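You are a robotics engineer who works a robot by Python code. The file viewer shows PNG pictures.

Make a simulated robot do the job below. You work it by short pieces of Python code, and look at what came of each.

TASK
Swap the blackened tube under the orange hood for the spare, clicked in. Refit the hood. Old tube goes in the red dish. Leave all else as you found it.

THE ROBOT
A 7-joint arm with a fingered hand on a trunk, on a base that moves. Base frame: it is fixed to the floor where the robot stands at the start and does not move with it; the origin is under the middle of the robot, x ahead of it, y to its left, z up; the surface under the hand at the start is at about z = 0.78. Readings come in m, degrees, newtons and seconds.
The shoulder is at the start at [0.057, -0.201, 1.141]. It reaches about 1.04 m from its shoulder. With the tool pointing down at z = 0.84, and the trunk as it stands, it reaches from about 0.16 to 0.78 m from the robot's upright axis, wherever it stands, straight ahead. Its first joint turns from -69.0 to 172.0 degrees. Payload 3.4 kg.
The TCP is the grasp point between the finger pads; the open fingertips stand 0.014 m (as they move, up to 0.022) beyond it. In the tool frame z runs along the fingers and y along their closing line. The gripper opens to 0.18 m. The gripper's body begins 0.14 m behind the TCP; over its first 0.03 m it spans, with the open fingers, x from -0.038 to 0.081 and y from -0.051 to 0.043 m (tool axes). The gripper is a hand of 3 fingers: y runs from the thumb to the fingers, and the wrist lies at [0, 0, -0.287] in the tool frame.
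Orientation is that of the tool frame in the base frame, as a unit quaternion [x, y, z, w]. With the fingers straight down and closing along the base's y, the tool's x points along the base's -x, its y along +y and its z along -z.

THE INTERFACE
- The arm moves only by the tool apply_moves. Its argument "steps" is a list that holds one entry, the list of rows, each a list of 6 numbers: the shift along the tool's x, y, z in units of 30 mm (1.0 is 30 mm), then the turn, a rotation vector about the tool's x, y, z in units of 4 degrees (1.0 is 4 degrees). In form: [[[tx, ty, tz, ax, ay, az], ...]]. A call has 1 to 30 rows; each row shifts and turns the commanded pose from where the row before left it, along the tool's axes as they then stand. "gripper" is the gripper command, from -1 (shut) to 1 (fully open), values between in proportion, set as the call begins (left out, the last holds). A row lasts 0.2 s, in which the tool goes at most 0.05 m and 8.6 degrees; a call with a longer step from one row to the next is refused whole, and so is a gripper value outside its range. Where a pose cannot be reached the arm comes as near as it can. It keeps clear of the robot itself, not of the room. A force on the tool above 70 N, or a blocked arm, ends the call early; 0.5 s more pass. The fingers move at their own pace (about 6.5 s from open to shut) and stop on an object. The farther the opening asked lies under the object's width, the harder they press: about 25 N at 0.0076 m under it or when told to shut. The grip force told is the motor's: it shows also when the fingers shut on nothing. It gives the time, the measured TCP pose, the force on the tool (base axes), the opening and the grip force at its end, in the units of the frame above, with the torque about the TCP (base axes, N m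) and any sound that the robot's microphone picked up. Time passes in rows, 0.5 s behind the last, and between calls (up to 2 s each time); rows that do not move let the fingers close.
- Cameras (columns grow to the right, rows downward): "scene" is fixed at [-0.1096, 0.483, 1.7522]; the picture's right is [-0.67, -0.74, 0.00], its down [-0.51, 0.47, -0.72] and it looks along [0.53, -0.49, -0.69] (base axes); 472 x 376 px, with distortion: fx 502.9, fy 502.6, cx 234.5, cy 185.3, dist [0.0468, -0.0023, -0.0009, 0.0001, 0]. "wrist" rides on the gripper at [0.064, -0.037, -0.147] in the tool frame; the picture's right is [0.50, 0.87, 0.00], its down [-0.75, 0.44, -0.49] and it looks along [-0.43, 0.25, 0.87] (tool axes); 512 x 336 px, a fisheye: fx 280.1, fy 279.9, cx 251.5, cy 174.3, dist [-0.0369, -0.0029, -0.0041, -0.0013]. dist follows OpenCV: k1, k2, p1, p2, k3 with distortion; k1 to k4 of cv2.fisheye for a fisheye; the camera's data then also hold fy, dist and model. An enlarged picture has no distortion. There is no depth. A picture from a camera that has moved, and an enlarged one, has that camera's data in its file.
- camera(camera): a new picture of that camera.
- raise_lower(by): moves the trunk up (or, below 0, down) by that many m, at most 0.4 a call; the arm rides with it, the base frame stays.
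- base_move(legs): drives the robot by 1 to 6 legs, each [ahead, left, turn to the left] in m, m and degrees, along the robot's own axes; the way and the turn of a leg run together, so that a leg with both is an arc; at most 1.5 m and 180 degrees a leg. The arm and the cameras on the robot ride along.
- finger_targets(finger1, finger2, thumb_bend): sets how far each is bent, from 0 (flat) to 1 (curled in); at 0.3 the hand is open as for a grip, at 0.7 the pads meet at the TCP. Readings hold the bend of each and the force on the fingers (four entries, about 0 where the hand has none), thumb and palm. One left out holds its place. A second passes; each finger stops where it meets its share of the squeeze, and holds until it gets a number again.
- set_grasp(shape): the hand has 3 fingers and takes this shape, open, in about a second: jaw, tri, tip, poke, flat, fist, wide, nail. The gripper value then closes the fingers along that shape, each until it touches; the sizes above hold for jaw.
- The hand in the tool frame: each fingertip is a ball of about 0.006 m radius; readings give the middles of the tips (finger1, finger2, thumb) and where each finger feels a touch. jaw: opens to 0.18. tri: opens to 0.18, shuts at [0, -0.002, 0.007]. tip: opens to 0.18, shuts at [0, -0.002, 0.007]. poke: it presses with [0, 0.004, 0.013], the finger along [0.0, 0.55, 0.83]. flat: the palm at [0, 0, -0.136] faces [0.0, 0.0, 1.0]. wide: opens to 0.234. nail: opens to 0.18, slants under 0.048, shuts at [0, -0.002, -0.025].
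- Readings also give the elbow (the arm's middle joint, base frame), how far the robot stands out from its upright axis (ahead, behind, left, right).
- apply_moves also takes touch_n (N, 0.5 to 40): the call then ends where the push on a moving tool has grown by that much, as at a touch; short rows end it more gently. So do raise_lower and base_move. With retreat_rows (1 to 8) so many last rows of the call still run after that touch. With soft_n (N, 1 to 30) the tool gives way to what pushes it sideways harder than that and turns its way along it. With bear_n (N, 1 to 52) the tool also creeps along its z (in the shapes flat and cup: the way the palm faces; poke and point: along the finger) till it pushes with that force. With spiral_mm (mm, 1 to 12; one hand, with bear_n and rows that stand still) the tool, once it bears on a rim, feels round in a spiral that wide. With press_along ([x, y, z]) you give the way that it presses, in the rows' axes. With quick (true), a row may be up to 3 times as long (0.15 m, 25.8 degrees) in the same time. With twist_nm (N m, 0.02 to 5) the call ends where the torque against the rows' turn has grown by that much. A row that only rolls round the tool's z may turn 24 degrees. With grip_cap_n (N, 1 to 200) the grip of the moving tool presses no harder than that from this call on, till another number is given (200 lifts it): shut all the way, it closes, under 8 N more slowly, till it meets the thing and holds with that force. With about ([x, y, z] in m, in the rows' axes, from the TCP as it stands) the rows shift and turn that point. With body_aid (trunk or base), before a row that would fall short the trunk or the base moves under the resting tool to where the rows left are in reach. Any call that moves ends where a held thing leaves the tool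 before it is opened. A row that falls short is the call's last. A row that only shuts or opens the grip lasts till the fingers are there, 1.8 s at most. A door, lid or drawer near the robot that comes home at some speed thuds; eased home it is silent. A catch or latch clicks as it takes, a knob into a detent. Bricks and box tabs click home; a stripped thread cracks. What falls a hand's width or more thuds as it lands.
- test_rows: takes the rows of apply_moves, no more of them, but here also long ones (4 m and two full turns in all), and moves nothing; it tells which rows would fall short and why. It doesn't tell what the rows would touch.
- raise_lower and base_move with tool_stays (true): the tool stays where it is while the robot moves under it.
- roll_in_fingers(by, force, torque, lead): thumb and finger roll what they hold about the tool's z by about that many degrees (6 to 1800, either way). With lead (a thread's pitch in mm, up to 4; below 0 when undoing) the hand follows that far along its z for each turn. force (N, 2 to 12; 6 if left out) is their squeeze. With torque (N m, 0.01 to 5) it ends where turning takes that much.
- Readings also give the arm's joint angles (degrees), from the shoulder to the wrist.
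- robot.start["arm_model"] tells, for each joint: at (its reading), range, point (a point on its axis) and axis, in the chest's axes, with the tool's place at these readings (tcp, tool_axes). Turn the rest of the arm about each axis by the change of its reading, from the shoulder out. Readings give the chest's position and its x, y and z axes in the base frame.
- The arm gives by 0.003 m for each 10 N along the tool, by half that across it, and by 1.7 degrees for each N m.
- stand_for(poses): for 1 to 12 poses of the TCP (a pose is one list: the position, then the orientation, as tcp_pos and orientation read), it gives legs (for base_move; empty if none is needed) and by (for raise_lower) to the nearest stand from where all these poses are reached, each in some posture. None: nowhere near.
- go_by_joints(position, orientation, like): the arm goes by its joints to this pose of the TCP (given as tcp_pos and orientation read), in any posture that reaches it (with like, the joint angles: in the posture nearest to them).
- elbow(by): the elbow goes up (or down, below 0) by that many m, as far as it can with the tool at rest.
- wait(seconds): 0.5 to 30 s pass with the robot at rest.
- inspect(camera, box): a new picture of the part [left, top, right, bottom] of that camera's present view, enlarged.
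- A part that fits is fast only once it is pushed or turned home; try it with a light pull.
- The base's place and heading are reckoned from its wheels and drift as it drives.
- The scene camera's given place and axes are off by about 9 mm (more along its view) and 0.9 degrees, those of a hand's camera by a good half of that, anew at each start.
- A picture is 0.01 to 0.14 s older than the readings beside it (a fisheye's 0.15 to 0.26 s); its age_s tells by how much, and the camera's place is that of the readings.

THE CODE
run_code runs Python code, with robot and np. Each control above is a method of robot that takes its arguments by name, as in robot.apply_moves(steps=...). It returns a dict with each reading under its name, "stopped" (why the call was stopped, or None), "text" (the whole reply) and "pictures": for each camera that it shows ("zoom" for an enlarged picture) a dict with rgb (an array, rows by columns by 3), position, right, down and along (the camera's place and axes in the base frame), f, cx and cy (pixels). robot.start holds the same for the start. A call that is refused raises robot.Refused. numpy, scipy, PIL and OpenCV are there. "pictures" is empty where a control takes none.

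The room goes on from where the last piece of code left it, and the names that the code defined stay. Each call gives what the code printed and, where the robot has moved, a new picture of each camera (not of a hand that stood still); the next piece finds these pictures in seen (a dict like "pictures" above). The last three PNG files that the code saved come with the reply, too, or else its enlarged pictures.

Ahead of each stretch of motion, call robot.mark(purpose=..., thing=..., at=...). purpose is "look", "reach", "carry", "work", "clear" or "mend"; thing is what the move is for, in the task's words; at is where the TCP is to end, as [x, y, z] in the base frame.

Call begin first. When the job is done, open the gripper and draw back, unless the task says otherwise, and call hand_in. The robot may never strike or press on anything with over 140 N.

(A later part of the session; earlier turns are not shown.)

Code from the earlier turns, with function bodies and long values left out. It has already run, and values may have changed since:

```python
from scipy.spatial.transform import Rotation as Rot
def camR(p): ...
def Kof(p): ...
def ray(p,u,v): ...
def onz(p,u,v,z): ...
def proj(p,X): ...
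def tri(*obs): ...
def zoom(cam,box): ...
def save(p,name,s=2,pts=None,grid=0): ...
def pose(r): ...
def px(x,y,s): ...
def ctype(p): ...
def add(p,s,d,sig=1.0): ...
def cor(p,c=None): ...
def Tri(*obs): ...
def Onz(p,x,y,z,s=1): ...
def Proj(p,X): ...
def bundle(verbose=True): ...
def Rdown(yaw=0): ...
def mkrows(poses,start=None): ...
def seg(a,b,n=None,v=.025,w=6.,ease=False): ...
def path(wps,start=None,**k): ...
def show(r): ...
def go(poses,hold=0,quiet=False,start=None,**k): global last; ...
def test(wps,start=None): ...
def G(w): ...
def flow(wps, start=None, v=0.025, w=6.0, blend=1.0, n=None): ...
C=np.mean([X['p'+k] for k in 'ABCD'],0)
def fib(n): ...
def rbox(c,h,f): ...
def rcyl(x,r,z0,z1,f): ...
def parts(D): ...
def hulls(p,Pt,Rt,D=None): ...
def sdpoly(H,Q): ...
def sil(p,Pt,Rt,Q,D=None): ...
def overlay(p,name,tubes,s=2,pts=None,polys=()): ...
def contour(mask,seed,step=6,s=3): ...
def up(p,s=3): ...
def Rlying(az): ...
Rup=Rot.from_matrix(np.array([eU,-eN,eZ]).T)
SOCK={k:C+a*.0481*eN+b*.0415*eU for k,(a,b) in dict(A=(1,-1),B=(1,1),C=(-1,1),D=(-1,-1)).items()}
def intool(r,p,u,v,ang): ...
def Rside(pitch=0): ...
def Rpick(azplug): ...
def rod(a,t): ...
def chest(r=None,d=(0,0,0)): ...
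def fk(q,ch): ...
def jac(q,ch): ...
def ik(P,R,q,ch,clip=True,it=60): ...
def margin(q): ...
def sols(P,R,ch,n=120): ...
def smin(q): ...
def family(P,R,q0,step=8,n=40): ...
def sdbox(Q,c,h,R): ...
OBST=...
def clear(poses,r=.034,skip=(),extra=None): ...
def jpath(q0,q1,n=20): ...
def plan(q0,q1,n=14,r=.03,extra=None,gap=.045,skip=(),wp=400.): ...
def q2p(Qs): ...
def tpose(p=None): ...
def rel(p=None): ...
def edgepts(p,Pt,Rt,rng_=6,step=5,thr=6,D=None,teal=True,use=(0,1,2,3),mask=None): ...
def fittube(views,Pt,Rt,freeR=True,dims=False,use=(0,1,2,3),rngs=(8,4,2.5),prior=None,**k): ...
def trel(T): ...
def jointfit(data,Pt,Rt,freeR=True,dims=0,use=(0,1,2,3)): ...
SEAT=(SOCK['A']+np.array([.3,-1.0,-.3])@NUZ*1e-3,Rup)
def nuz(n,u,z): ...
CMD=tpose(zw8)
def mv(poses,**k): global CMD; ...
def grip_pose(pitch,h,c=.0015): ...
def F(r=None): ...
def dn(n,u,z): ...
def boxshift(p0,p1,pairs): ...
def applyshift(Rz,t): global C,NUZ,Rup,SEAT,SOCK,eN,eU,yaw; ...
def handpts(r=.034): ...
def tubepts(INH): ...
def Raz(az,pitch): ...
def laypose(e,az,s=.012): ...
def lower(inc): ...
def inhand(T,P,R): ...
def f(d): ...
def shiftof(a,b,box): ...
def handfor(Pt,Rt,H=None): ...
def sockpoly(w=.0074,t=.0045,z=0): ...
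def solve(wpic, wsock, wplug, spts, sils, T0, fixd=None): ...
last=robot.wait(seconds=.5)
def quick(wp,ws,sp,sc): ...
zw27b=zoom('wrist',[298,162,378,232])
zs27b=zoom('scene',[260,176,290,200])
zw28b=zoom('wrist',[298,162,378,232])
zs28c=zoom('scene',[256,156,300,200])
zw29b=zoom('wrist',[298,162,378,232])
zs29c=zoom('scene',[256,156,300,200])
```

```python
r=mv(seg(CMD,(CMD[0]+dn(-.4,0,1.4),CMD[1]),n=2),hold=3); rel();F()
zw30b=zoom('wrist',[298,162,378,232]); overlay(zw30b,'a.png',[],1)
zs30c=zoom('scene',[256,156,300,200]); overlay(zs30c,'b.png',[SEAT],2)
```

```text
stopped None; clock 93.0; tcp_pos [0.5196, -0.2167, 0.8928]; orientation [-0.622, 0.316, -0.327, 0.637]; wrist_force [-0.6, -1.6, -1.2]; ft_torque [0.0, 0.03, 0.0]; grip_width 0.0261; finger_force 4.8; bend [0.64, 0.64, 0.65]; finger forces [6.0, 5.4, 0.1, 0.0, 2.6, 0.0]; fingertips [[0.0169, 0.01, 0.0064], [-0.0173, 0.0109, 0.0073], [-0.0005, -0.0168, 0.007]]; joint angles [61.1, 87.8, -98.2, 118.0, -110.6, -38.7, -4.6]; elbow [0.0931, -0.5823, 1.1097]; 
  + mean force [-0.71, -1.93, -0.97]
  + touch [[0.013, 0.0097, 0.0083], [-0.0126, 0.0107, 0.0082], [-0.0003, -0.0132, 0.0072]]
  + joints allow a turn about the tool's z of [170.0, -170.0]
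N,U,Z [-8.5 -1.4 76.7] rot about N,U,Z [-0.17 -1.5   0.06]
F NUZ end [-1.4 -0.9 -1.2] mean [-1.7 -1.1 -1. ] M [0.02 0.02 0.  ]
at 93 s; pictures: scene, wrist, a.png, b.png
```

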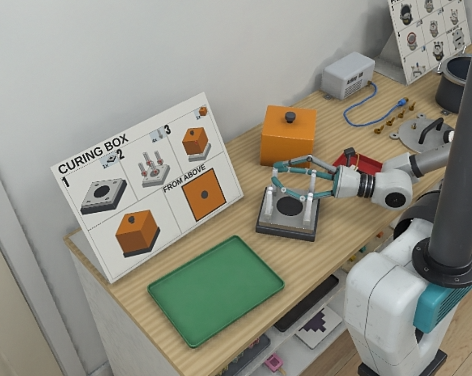

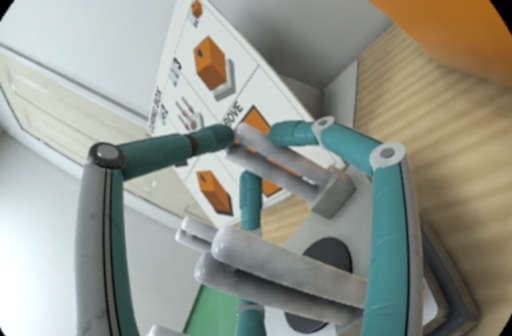

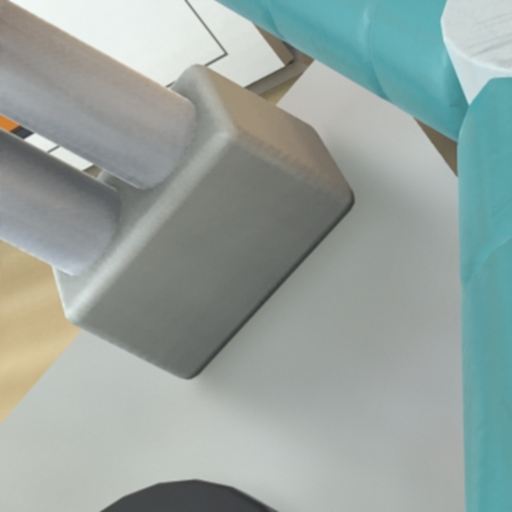

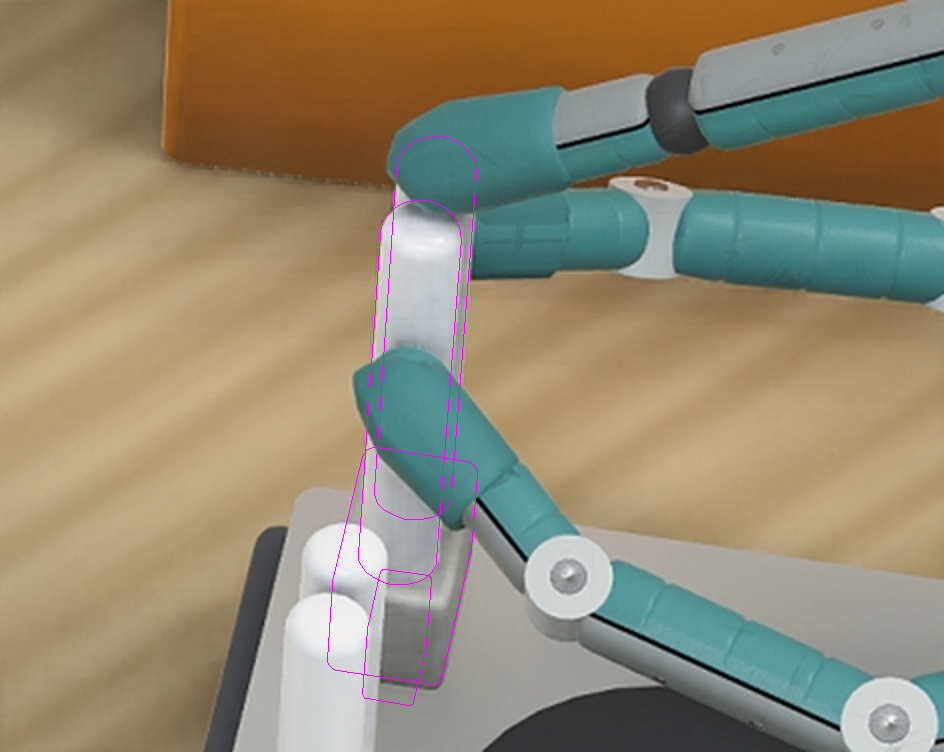

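```python
robot.mark(purpose='clear',thing='spare tube',at=[float(x) for x in last['tcp_pos']])
r=mv([CMD],hold=1,gripper=G(.05)); rel();F()
CMD=tpose()
zs31=zoom('scene',[245,95,335,175]); zs31b=zoom('scene',[245,150,335,245]); overlay(zs31b,'b.png',[],3)
def hoodpoly(c,yw,z,h=.0712):
    Rz=Rot.from_euler('z',yw,degrees=True); return [np.r_[c[:2],z]+Rz.apply([a*h,b*h,0]) for a,b in((1,1),(1,-1),(-1,-1),(-1,1))]
KP=np.array([.6448,-.390,.9172])
overlay(zs31,'a.png',[],3,Proj(zs31,KP),polys=[hoodpoly(KP,38.3,.8925),hoodpoly(KP,38.3,.7785)])
RH=Rdown(98.7); PH=(KP+[0,0,.028],RH); ch=chest(); OBST['A']=(SOCK['A']+[0,0,.045],np.array([.0135,.006,.045]),Rup)
UP=(CMD[0]+[0,0,.045],Rside(3))
qs=ik(*UP,last['joint angles'],ch); qe=ik(PH[0]+[0,0,.02],RH,[108,54,-96,66,-85,96,5],ch); print(qs,qe)
Qs=plan(qs,qe,n=14,wp=900,gap=.035,r=.031); jp=q2p(Qs)
for q,(p,R_) in zip(Qs,jp): print(np.round(q),round(smin(q),3),p,R_.apply([0,0,1]))
PATH6=flow([UP]+jp[1:]+[PH],start=CMD,v=.02,w=6,blend=.7); print(len(PATH6),clear(PATH6[1:],r=.031))
r=test(PATH6+[(KP,RH),(KP+[0,0,.15],RH),(np.r_[C[:2],1.07],Rdown(96.1)),(np.r_[C[:2],.942],Rdown(96.1))],start=CMD)
```

```text
stopped None; clock 94.6; tcp_pos [0.5196, -0.2156, 0.8941]; orientation [-0.622, 0.316, -0.327, 0.637]; wrist_force [-1.0, -0.4, -1.3]; ft_torque [-0.01, 0.02, -0.01]; grip_width 0.0499; finger_force 0.1; bend [0.59, 0.59, 0.59]; finger forces [0.0, 0.0, 0.0, 0.0, 0.0, 0.0]; fingertips [[0.0273, 0.016, 0.0075], [-0.0281, 0.0164, 0.007], [0.0004, -0.0313, 0.007]]; joint angles [61.1, 87.8, -98.1, 118.0, -110.7, -38.6, -4.5]; elbow [0.0931, -0.5823, 1.1097]; 
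  + mean force [-0.1, -0.62, -0.3]
  + joints allow a turn about the tool's z of [170.0, -170.0]
N,U,Z [-8.6  0.3 76.6] rot about N,U,Z [-0.15 -1.57  0.17]
F NUZ end [-1.   0.3 -1.3] mean [-0.4 -0.4 -0.3] M [ 0.    0.02 -0.01]
[  66.0815   94.2161  -93.5597  124.4412 -110.6892  -26.1174    1.1204] [110.5631  52.826  -95.4055  63.9931 -85.1372  98.4348   2.4282]
[  66.   94.  -94.  124. -111.  -26.    1.] 0.049 [ 0.518  -0.2169  0.9379] [ 0.8095  0.5847 -0.0523]
[  70.   97.  -93.  127. -102.  -18.    7.] 0.033 [ 0.528  -0.2275  0.9522] [ 0.8338  0.5366 -0.1296]
[ 75.  98. -92. 128. -97.  -8.  10.] 0.016 [ 0.5381 -0.2388  0.9607] [ 0.8368  0.5047 -0.2123]
[ 80.  98. -91. 127. -93.   1.  11.] 0.002 [ 0.5481 -0.2507  0.9657] [ 0.8253  0.48   -0.2973]
[ 85.  98. -90. 125. -89.  11.  12.] 0.021 [ 0.5579 -0.2629  0.9687] [ 0.8021  0.4576 -0.3838]
[ 89.  96. -89. 123. -87.  22.  11.] 0.039 [ 0.5675 -0.2753  0.9704] [ 0.7677  0.4345 -0.4711]
[ 93.  93. -89. 119. -85.  32.  11.] 0.058 [ 0.5769 -0.2879  0.9714] [ 0.722   0.4087 -0.5583]
[ 97.  90. -88. 115. -84.  42.  10.] 0.077 [ 0.586  -0.3007  0.972 ] [ 0.6648  0.3784 -0.6441]
[101.  86. -88. 110. -83.  52.   9.] 0.096 [ 0.5949 -0.3135  0.9723] [ 0.5958  0.3419 -0.7267]
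[104.  81. -89. 104. -82.  61.   8.] 0.114 [ 0.6036 -0.3263  0.9724] [ 0.5153  0.298  -0.8035]
[106.  76. -89.  97. -82.  70.   7.] 0.128 [ 0.6121 -0.3392  0.9722] [ 0.424   0.246  -0.8716]
[108.  71. -91.  90. -83.  78.   6.] 0.133 [ 0.6204 -0.352   0.9716] [ 0.3235  0.1868 -0.9276]
[110.  65. -92.  82. -83.  86.   5.] 0.132 [ 0.6286 -0.3648  0.9703] [ 0.2166  0.1235 -0.9684]
[110.  59. -94.  73. -84.  93.   3.] 0.124 [ 0.6368 -0.3775  0.968 ] [ 0.1072  0.0615 -0.9923]
[111.  53. -95.  64. -85.  98.   2.] 0.113 [ 0.6448 -0.39    0.9652] [ 0. -0. -1.]
24 {'hood': (0.038, 22), 'knob': (0.018, 22), 'plate': (0.058, 0), 'card': (0.112, 0), 'B': (0.027, 0), 'C': (0.007, 1), 'D': (0.021, 0), 'dn': (0.071, 0), 'df': (0.111, 0), 'dl': (0.071, 0), 'dr': (0.146, 0), 'table': (0.078, 0), 'old': (0.105, 0), 'tray': (0.161, 0), 'A': (0.006, 0)}
every row is in reach
fingertips at the last pose, as now bent (base frame): [[0.45, -0.234, 0.935], [0.445, -0.181, 0.936], [0.494, -0.203, 0.936]]
at 95 s; pictures: scene, wrist, b.png, a.png
```

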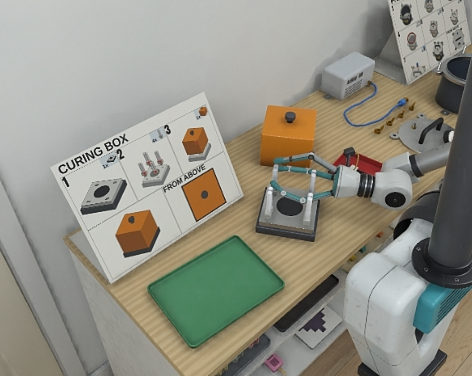

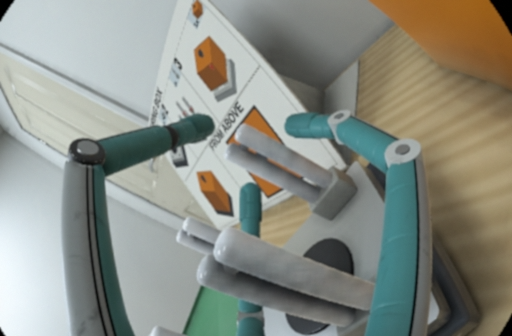

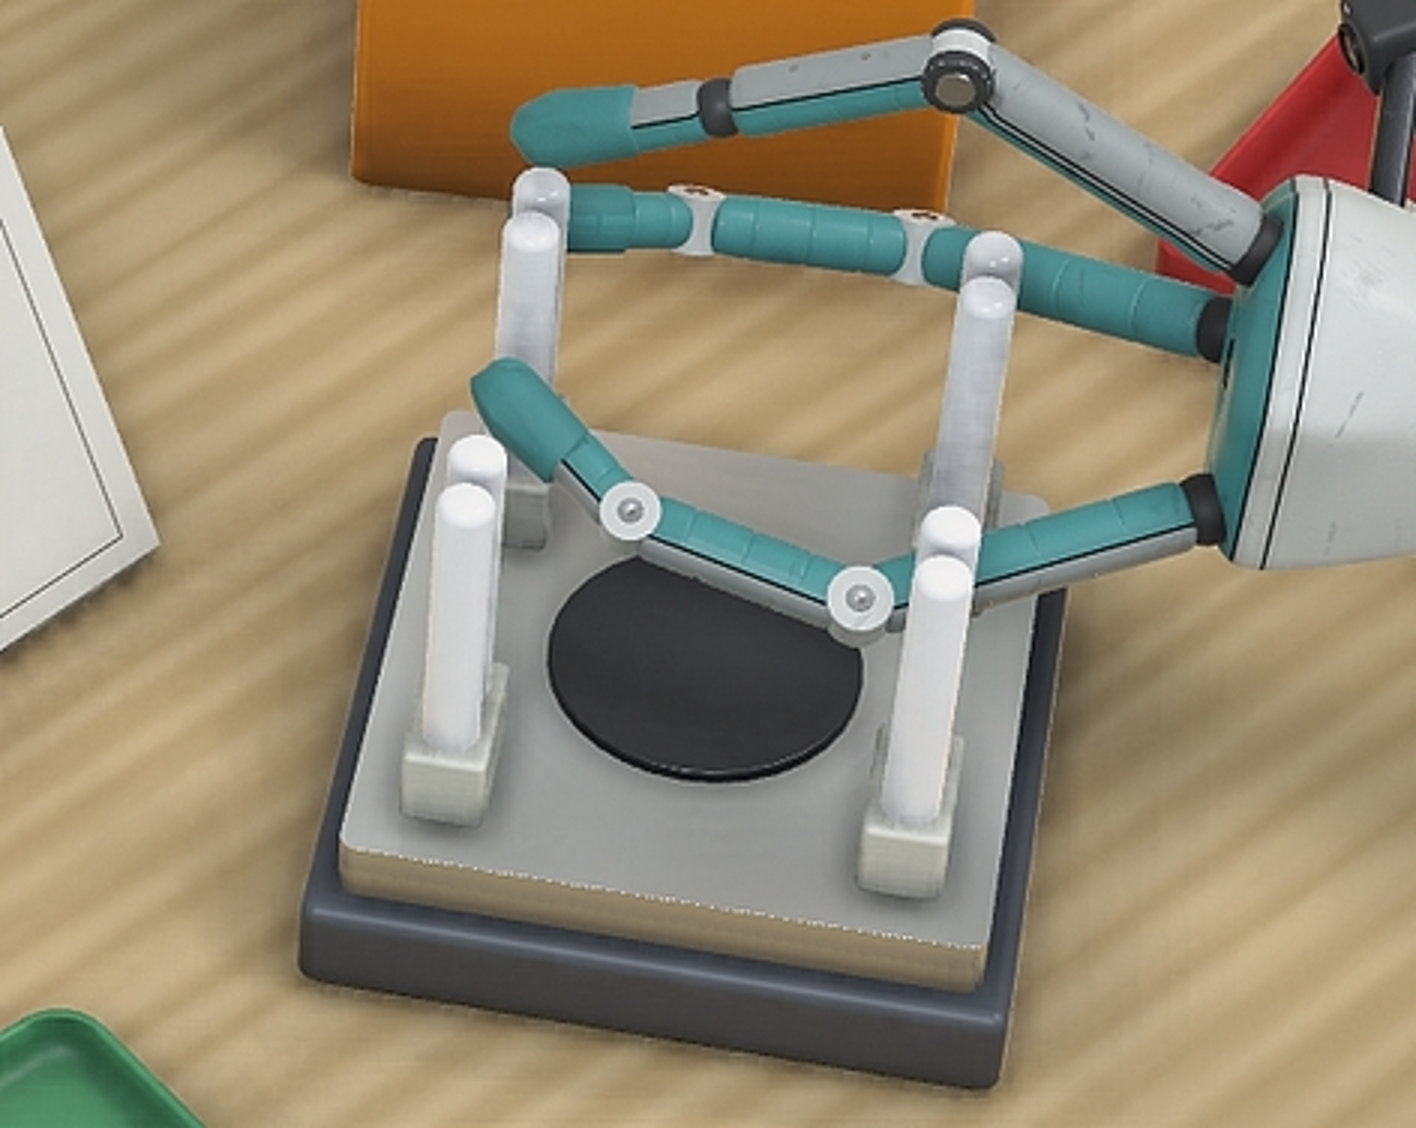

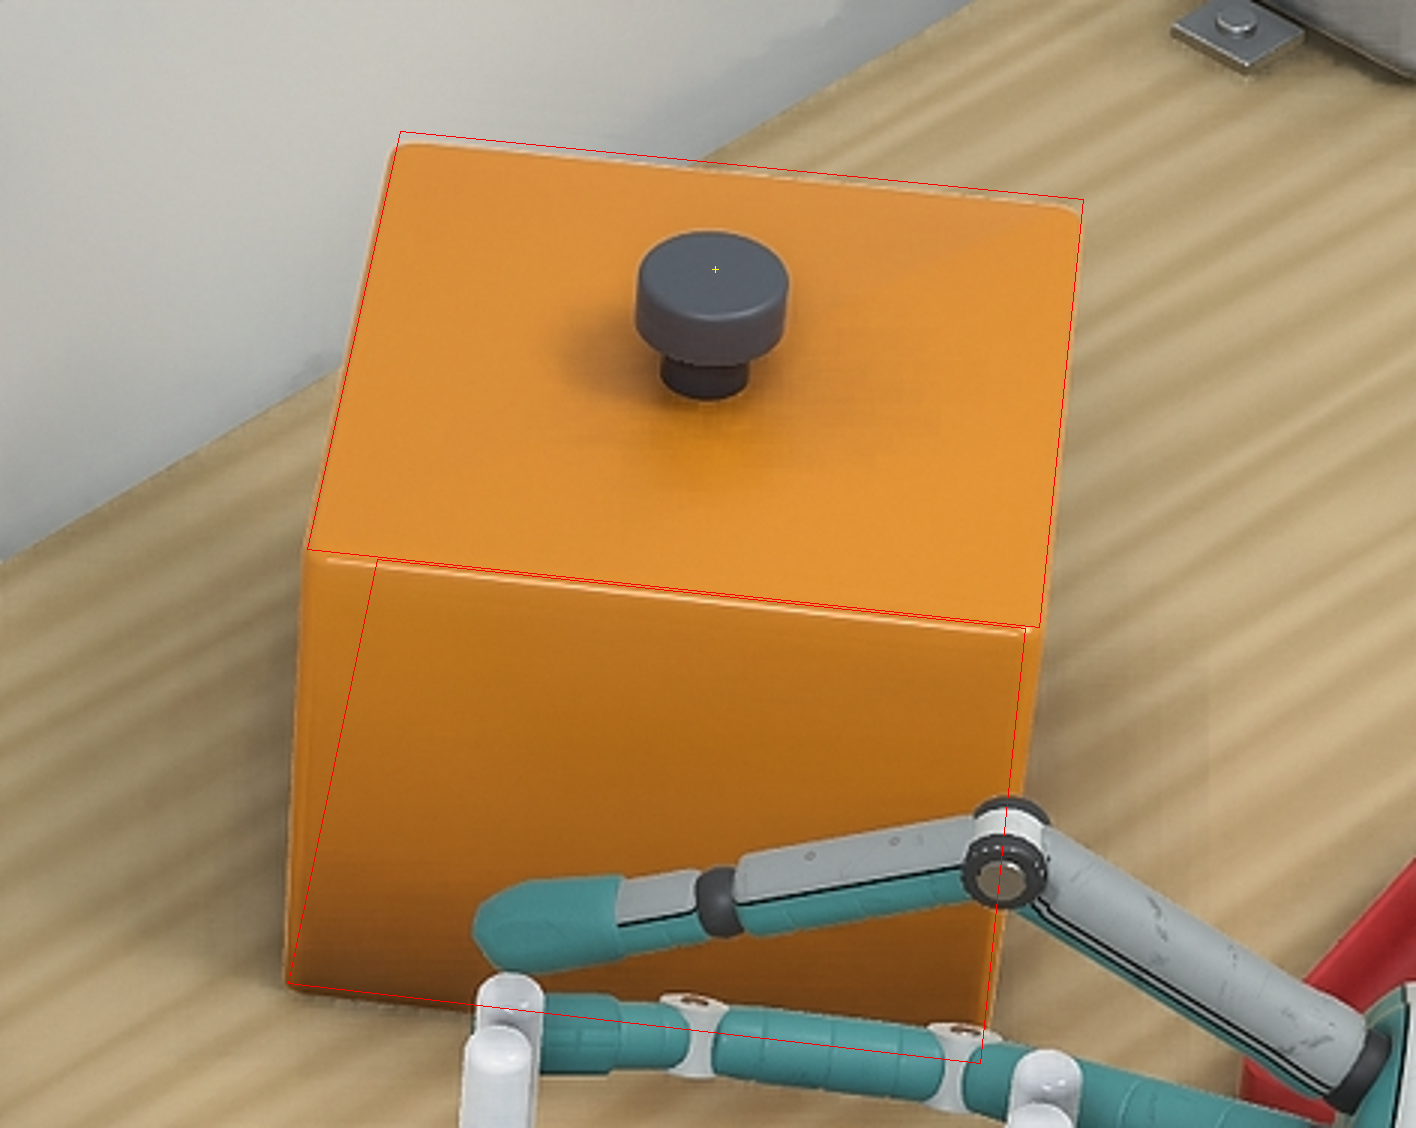

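```python
UP=(CMD[0]+dn(5,-3,45),Rside(3))
PATH6=flow([UP]+jp[1:]+[PH],start=CMD,v=.02,w=6,blend=.7); print(len(PATH6),{k:v for k,v in clear(PATH6[1:],r=.031).items() if v[0]<.03})
robot.mark(purpose='reach',thing='orange hood',at=[float(x) for x in KP])
r=mv(PATH6,hold=2); print(tpose()[0],CMD[0],np.degrees((tpose()[1]*RH.inv()).as_rotvec()))
P,R=tpose(); tp=P+R.apply(last['fingertips'])
zw32=zoom('wrist',[120,10,380,240]); overlay(zw32,'a.png',[],2,Proj(zw32,list(tp)+[KP]),polys=[hoodpoly(KP,38.3,.8925)])
zs32=zoom('scene',[245,85,335,165]); overlay(zs32,'b.png',[],2,Proj(zs32,list(tp)+[KP]))
zs32b=zoom('scene',[245,150,335,245]); overlay(zs32b,'c.png',[],3)
print(Proj(zw32,[KP])*2+.5)
```

```text
24 {'knob': (0.018, 22), 'B': (0.027, 0), 'C': (0.009, 0), 'D': (0.019, 1), 'A': (0.005, 1)}
stopped None; clock 100.1; tcp_pos [0.6466, -0.3912, 0.9461]; orientation [0.757, -0.653, -0.001, -0.003]; wrist_force [0.3, -0.5, 0.8]; ft_torque [0.02, -0.01, 0.01]; grip_width 0.05; finger_force 0.1; bend [0.59, 0.59, 0.59]; finger forces [0.0, 0.1, 0.0, 0.0, 0.0, 0.0]; fingertips [[0.0273, 0.016, 0.0075], [-0.0281, 0.0164, 0.007], [0.0004, -0.0313, 0.007]]; joint angles [97.5, 53.4, -74.1, 66.5, -96.5, 104.5, 3.8]; elbow [0.3106, -0.494, 1.1505]; 
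  + mean force [0.15, -0.11, -0.17]
  + joints allow a turn about the tool's z of [170.0, -170.0]
[ 0.6455 -0.3899  0.946 ] [ 0.6448 -0.39    0.9452] [ 0.2988  0.0402 -0.2057]
[[520.1315 610.4178]]
at 100 s; pictures: scene, wrist, a.png, b.png, c.png
```

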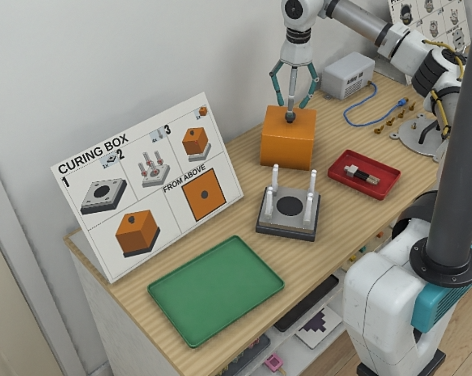

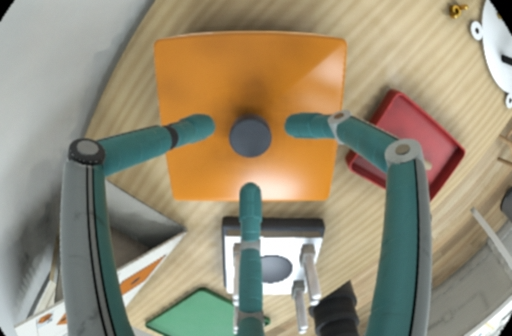

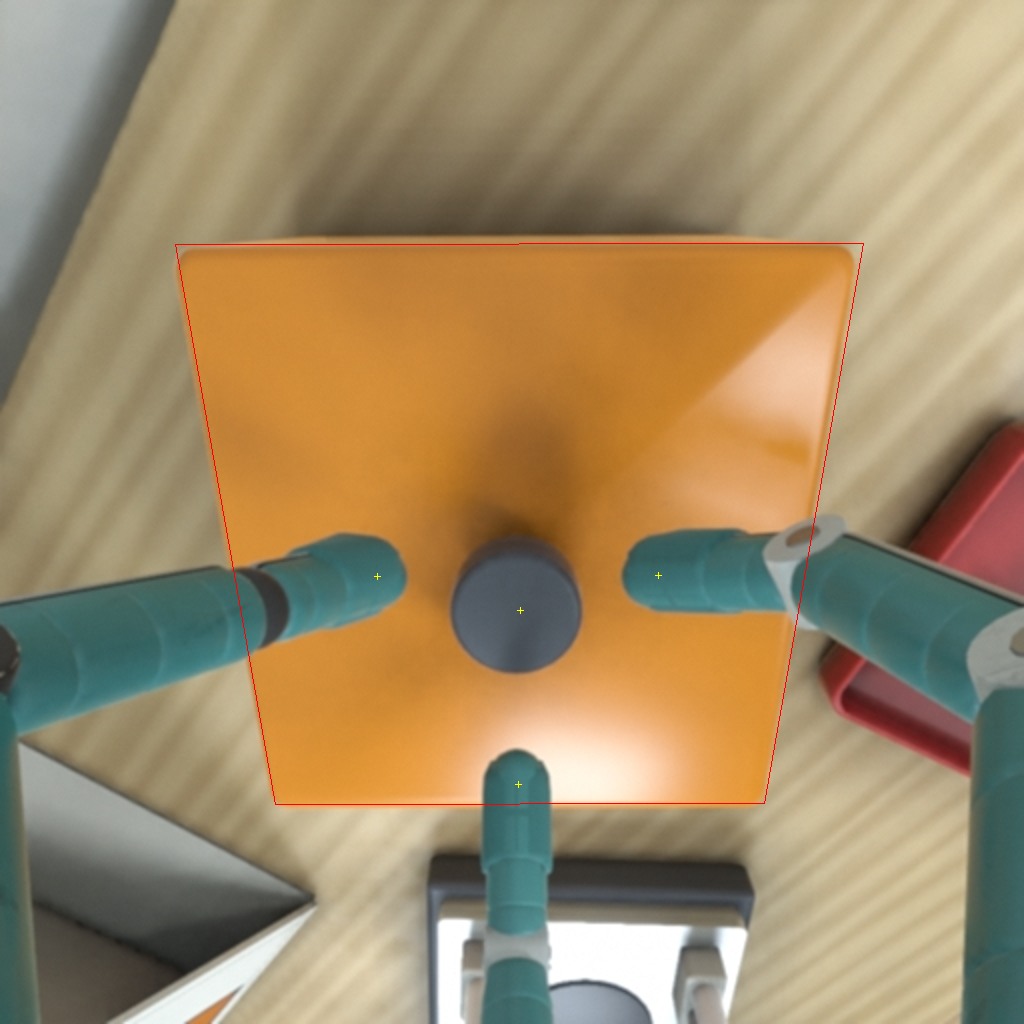

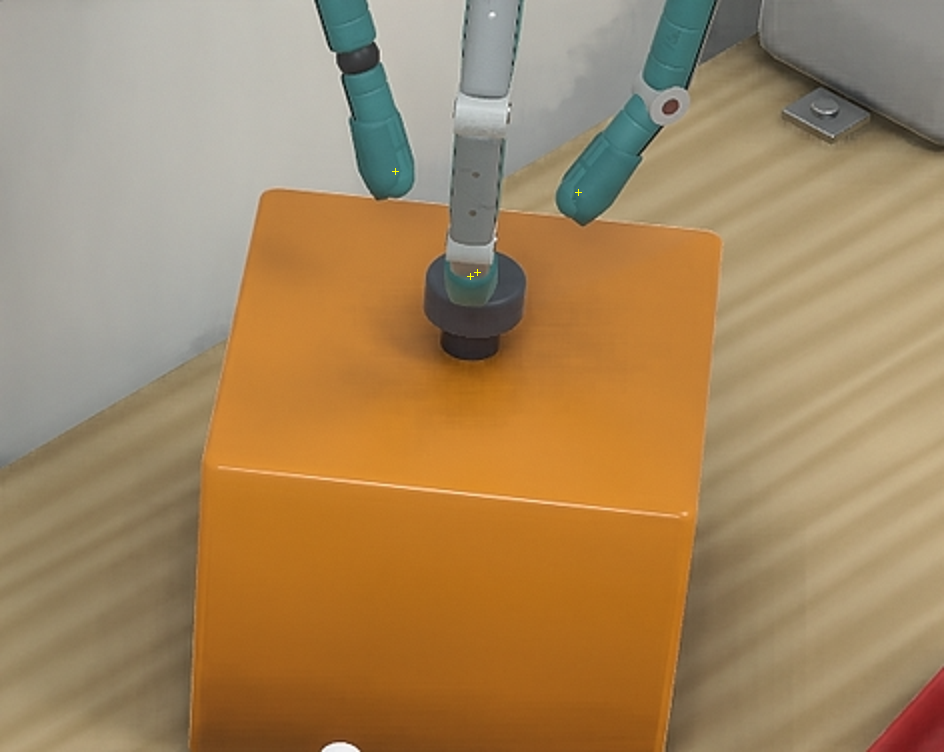

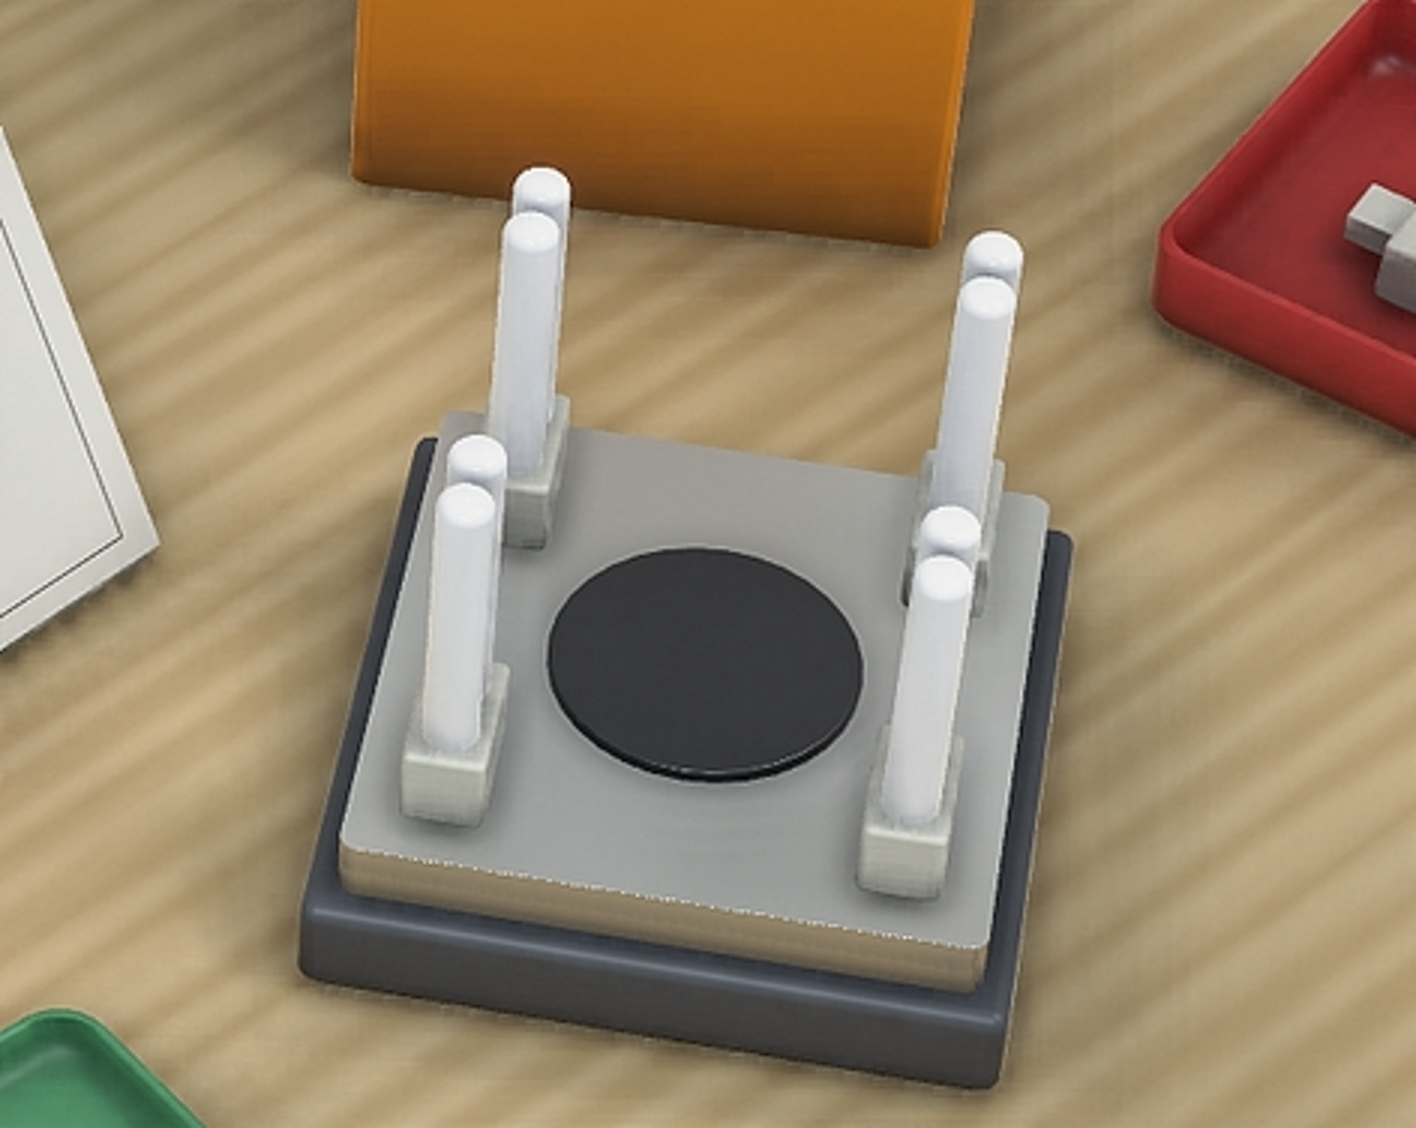

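```python
K2=np.array([.6448,-.3896,.9163])
r=mv(seg(CMD,(K2,RH),n=4,ease=True),gripper=G(.042),quiet=True)
r=mv([CMD],hold=2,gripper=-1,grip_cap_n=25); print(tpose()[0],CMD[0],np.degrees((tpose()[1]*RH.inv()).as_rotvec()))
zw33=zoom('wrist',[110,5,390,245]); overlay(zw33,'a.png',[],2,polys=[hoodpoly(KP,38.3,.8925)])
zs33=zoom('scene',[245,95,335,175]); overlay(zs33,'b.png',[],2)
```

```text
stopped None; clock 103.9; tcp_pos [0.6449, -0.3884, 0.9175]; orientation [0.757, -0.653, -0.002, -0.002]; wrist_force [0.0, -0.3, 0.4]; ft_torque [-0.01, 0.06, 0.0]; grip_width 0.0269; finger_force 25.3; bend [0.65, 0.65, 0.64]; finger forces [24.3, 22.8, 0.0, 0.0, 22.8, 0.1]; fingertips [[0.0154, 0.0086, 0.0066], [-0.0158, 0.0097, 0.0078], [-0.0002, -0.016, 0.0055]]; joint angles [94.9, 54.1, -74.3, 67.7, -96.7, 102.0, 4.4]; elbow [0.3074, -0.4937, 1.1387]; 
  + mean force [0.11, 0.03, -0.08]
  + touch [[0.0128, 0.0089, 0.0065], [-0.013, 0.0083, 0.0067], [0.0003, -0.0122, 0.006]]
  + joints allow a turn about the tool's z of [170.0, -170.0]
[ 0.6463 -0.3901  0.916 ] [ 0.6448 -0.3896  0.9163] [ 0.3282  0.0877 -0.3129]
at 104 s; pictures: scene, wrist, a.png, b.png
```

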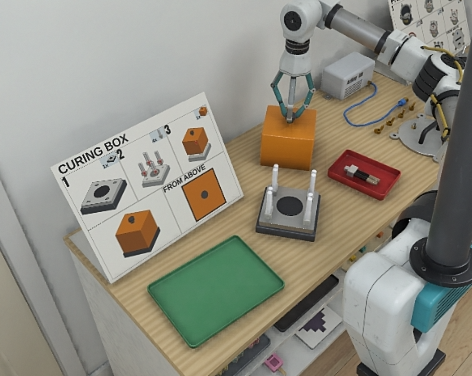

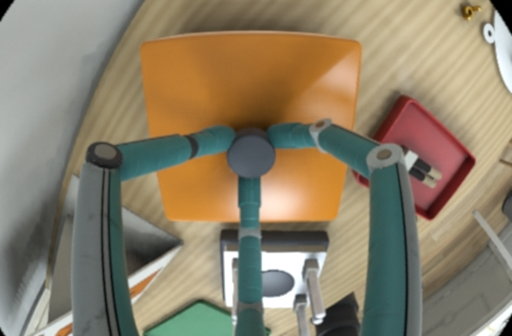

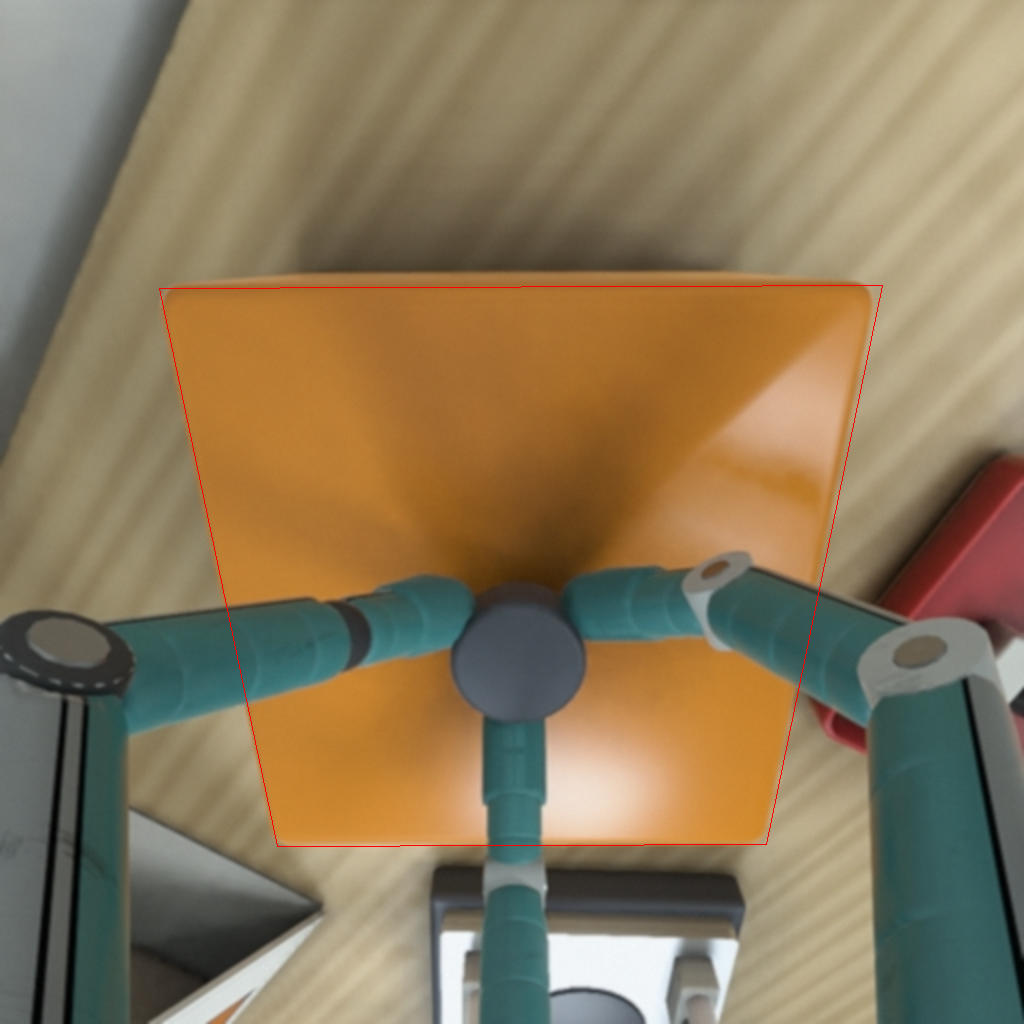

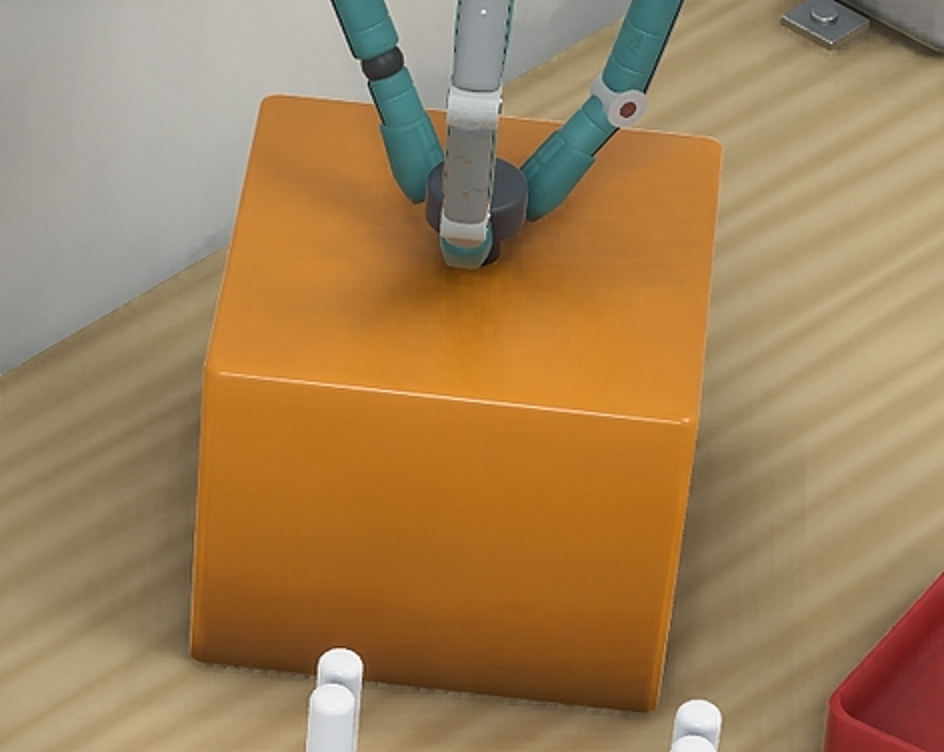

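```python
KF=np.array([.4613,-.2067,.9405]); RF=Rdown(98.7-2.55); oc=np.array([-.0005,0,0])
robot.mark(purpose='carry',thing='orange hood',at=[float(x) for x in KF])
PATH7=flow([(K2+[0,0,.10],RH),([.615,-.36,1.075],RH),(np.r_[KF[:2],1.075]+oc,RF),(np.r_[KF[:2],1.052]+oc,RF)],start=CMD,v=.026,blend=.7)
hp=np.array([[a,b,.138,.001] for a in np.linspace(-.0712,.0712,15) for b in np.linspace(-.0712,.0712,15) if max(abs(a),abs(b))>.07]); hp[:,:3]=np.c_[(RH.inv()*Rot.from_euler('z',38.3,degrees=True)).apply(hp[:,:3])[:,:2],hp[:,2]]
print(len(PATH7),{k:v for k,v in clear(PATH7,r=.018,extra=hp,skip=('hood','knob')).items() if v[0]<.05})
t_=robot.test_rows(steps=[mkrows(PATH7+[(KF,RF)],CMD)]); print(t_['text'])
if 'every row' in t_['text']:
    r=mv(PATH7); print(tpose()[0],CMD[0],np.degrees((tpose()[1]*RF.inv()).as_rotvec()))
zs34=zoom('scene',[240,135,345,245]); overlay(zs34,'b.png',[],2,polys=[hoodpoly(KF,35.72,tpose()[0][2]-.1385)])
```

```text
20 {'B': (0.017, 19), 'C': (0.017, 19), 'D': (0.016, 19), 'table': (0.009, 0), 'A': (0.017, 19)}
every row is in reach
fingertips at the last pose, as now bent (base frame): [[0.455, -0.222, 0.935], [0.452, -0.191, 0.935], [0.479, -0.204, 0.936]]
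stopped None; clock 108.6; tcp_pos [0.4612, -0.206, 1.0528]; orientation [0.744, -0.669, -0.001, -0.002]; wrist_force [-0.5, 0.2, -2.4]; ft_torque [0.02, -0.01, 0.0]; grip_width 0.0269; finger_force 25.3; bend [0.65, 0.65, 0.64]; finger forces [25.0, 23.6, 0.1, 0.1, 21.6, 0.0]; fingertips [[0.0147, 0.0094, 0.0072], [-0.016, 0.0108, 0.0073], [-0.0003, -0.0161, 0.0049]]; joint angles [123.7, 54.7, -93.5, 105.8, -70.1, 103.2, 46.9]; elbow [0.2793, -0.4954, 1.2507]; 
  + touch [[0.0127, 0.0081, 0.0065], [-0.0135, 0.0086, 0.0074], [0.0003, -0.0134, 0.0064]]
  + joints allow a turn about the tool's z of [130.0, -220.0]
[ 0.4626 -0.2056  1.0536] [ 0.4608 -0.2067  1.052 ] [ 0.3624  0.0439 -0.0115]
at 109 s; pictures: scene, wrist, b.png
```

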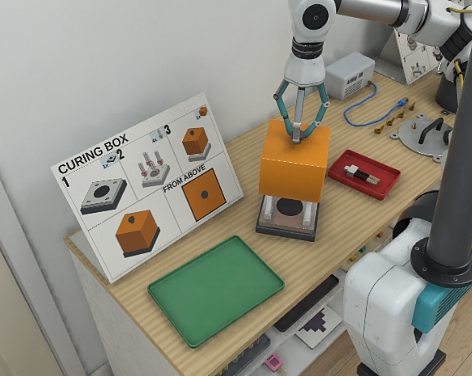

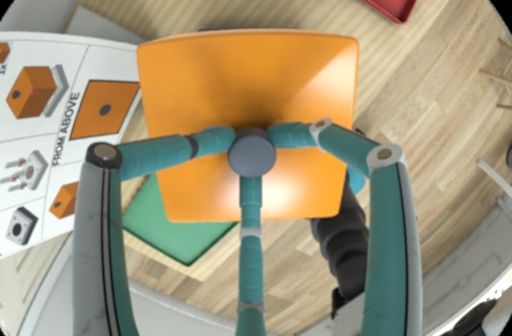

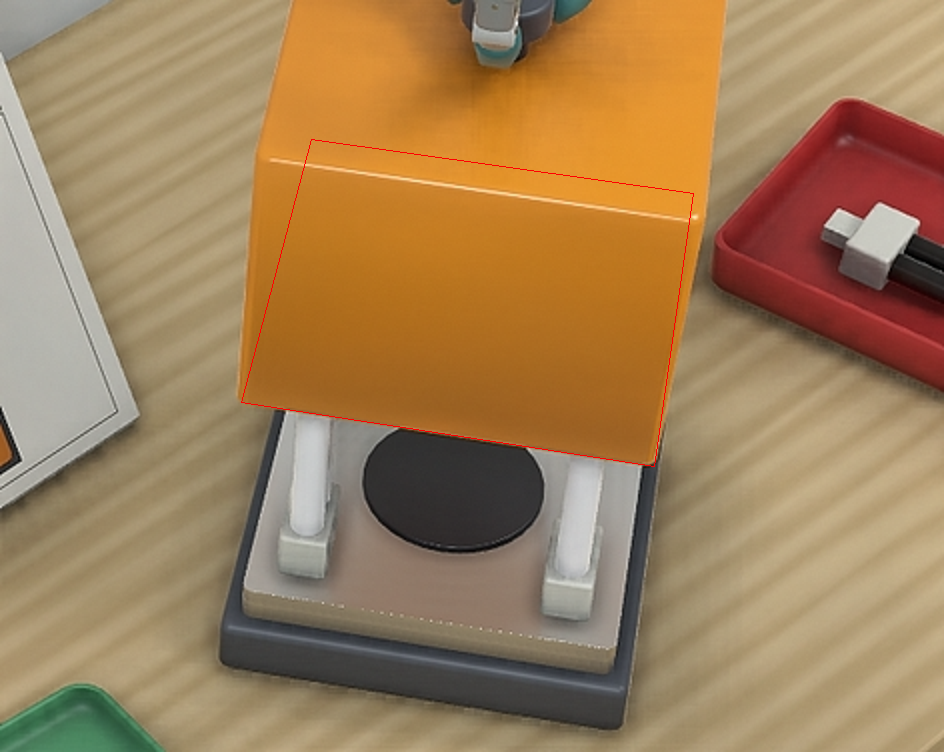

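```python
r=mv(seg(CMD,(np.r_[KF[:2],.9575]+oc+dn(-.5,0,0),RF),n=9,ease=True),hold=2); print(tpose()[0],CMD[0],np.degrees((tpose()[1]*RF.inv()).as_rotvec()))
zs35=zoom('scene',[240,145,340,245]); overlay(zs35,'b.png',[],3)
zs35b=zoom('scene',[248,195,327,258]); overlay(zs35b,'c.png',[],3)
zw35=zoom('wrist',[160,5,340,70]); overlay(zw35,'a.png',[],2)
zw35b=zoom('wrist',[110,5,390,245])
```

```text
stopped None; clock 111.0; tcp_pos [0.461, -0.2049, 0.9592]; orientation [0.74, -0.672, -0.003, -0.001]; wrist_force [-0.2, 0.2, -2.6]; ft_torque [0.03, -0.05, -0.01]; grip_width 0.0269; finger_force 24.3; bend [0.65, 0.65, 0.64]; finger forces [25.5, 23.8, 0.0, 0.0, 21.1, 0.0]; fingertips [[0.0159, 0.0105, 0.0066], [-0.016, 0.0108, 0.0073], [-0.0003, -0.0161, 0.0049]]; joint angles [117.3, 57.4, -98.0, 111.8, -76.8, 94.3, 48.5]; elbow [0.2789, -0.5084, 1.2137]; 
  + mean force [0.39, -0.11, -2.67]
  + touch [[0.0132, 0.008, 0.0075], [-0.0135, 0.0091, 0.0065], [0.0003, -0.0128, 0.0064]]
  + joints allow a turn about the tool's z of [120.0, -220.0]
[ 0.4624 -0.2057  0.9602] [ 0.4604 -0.207   0.9575] [ 0.2904  0.2117 -0.4718]
at 111 s; pictures: scene, wrist, b.png, c.png, a.png
```

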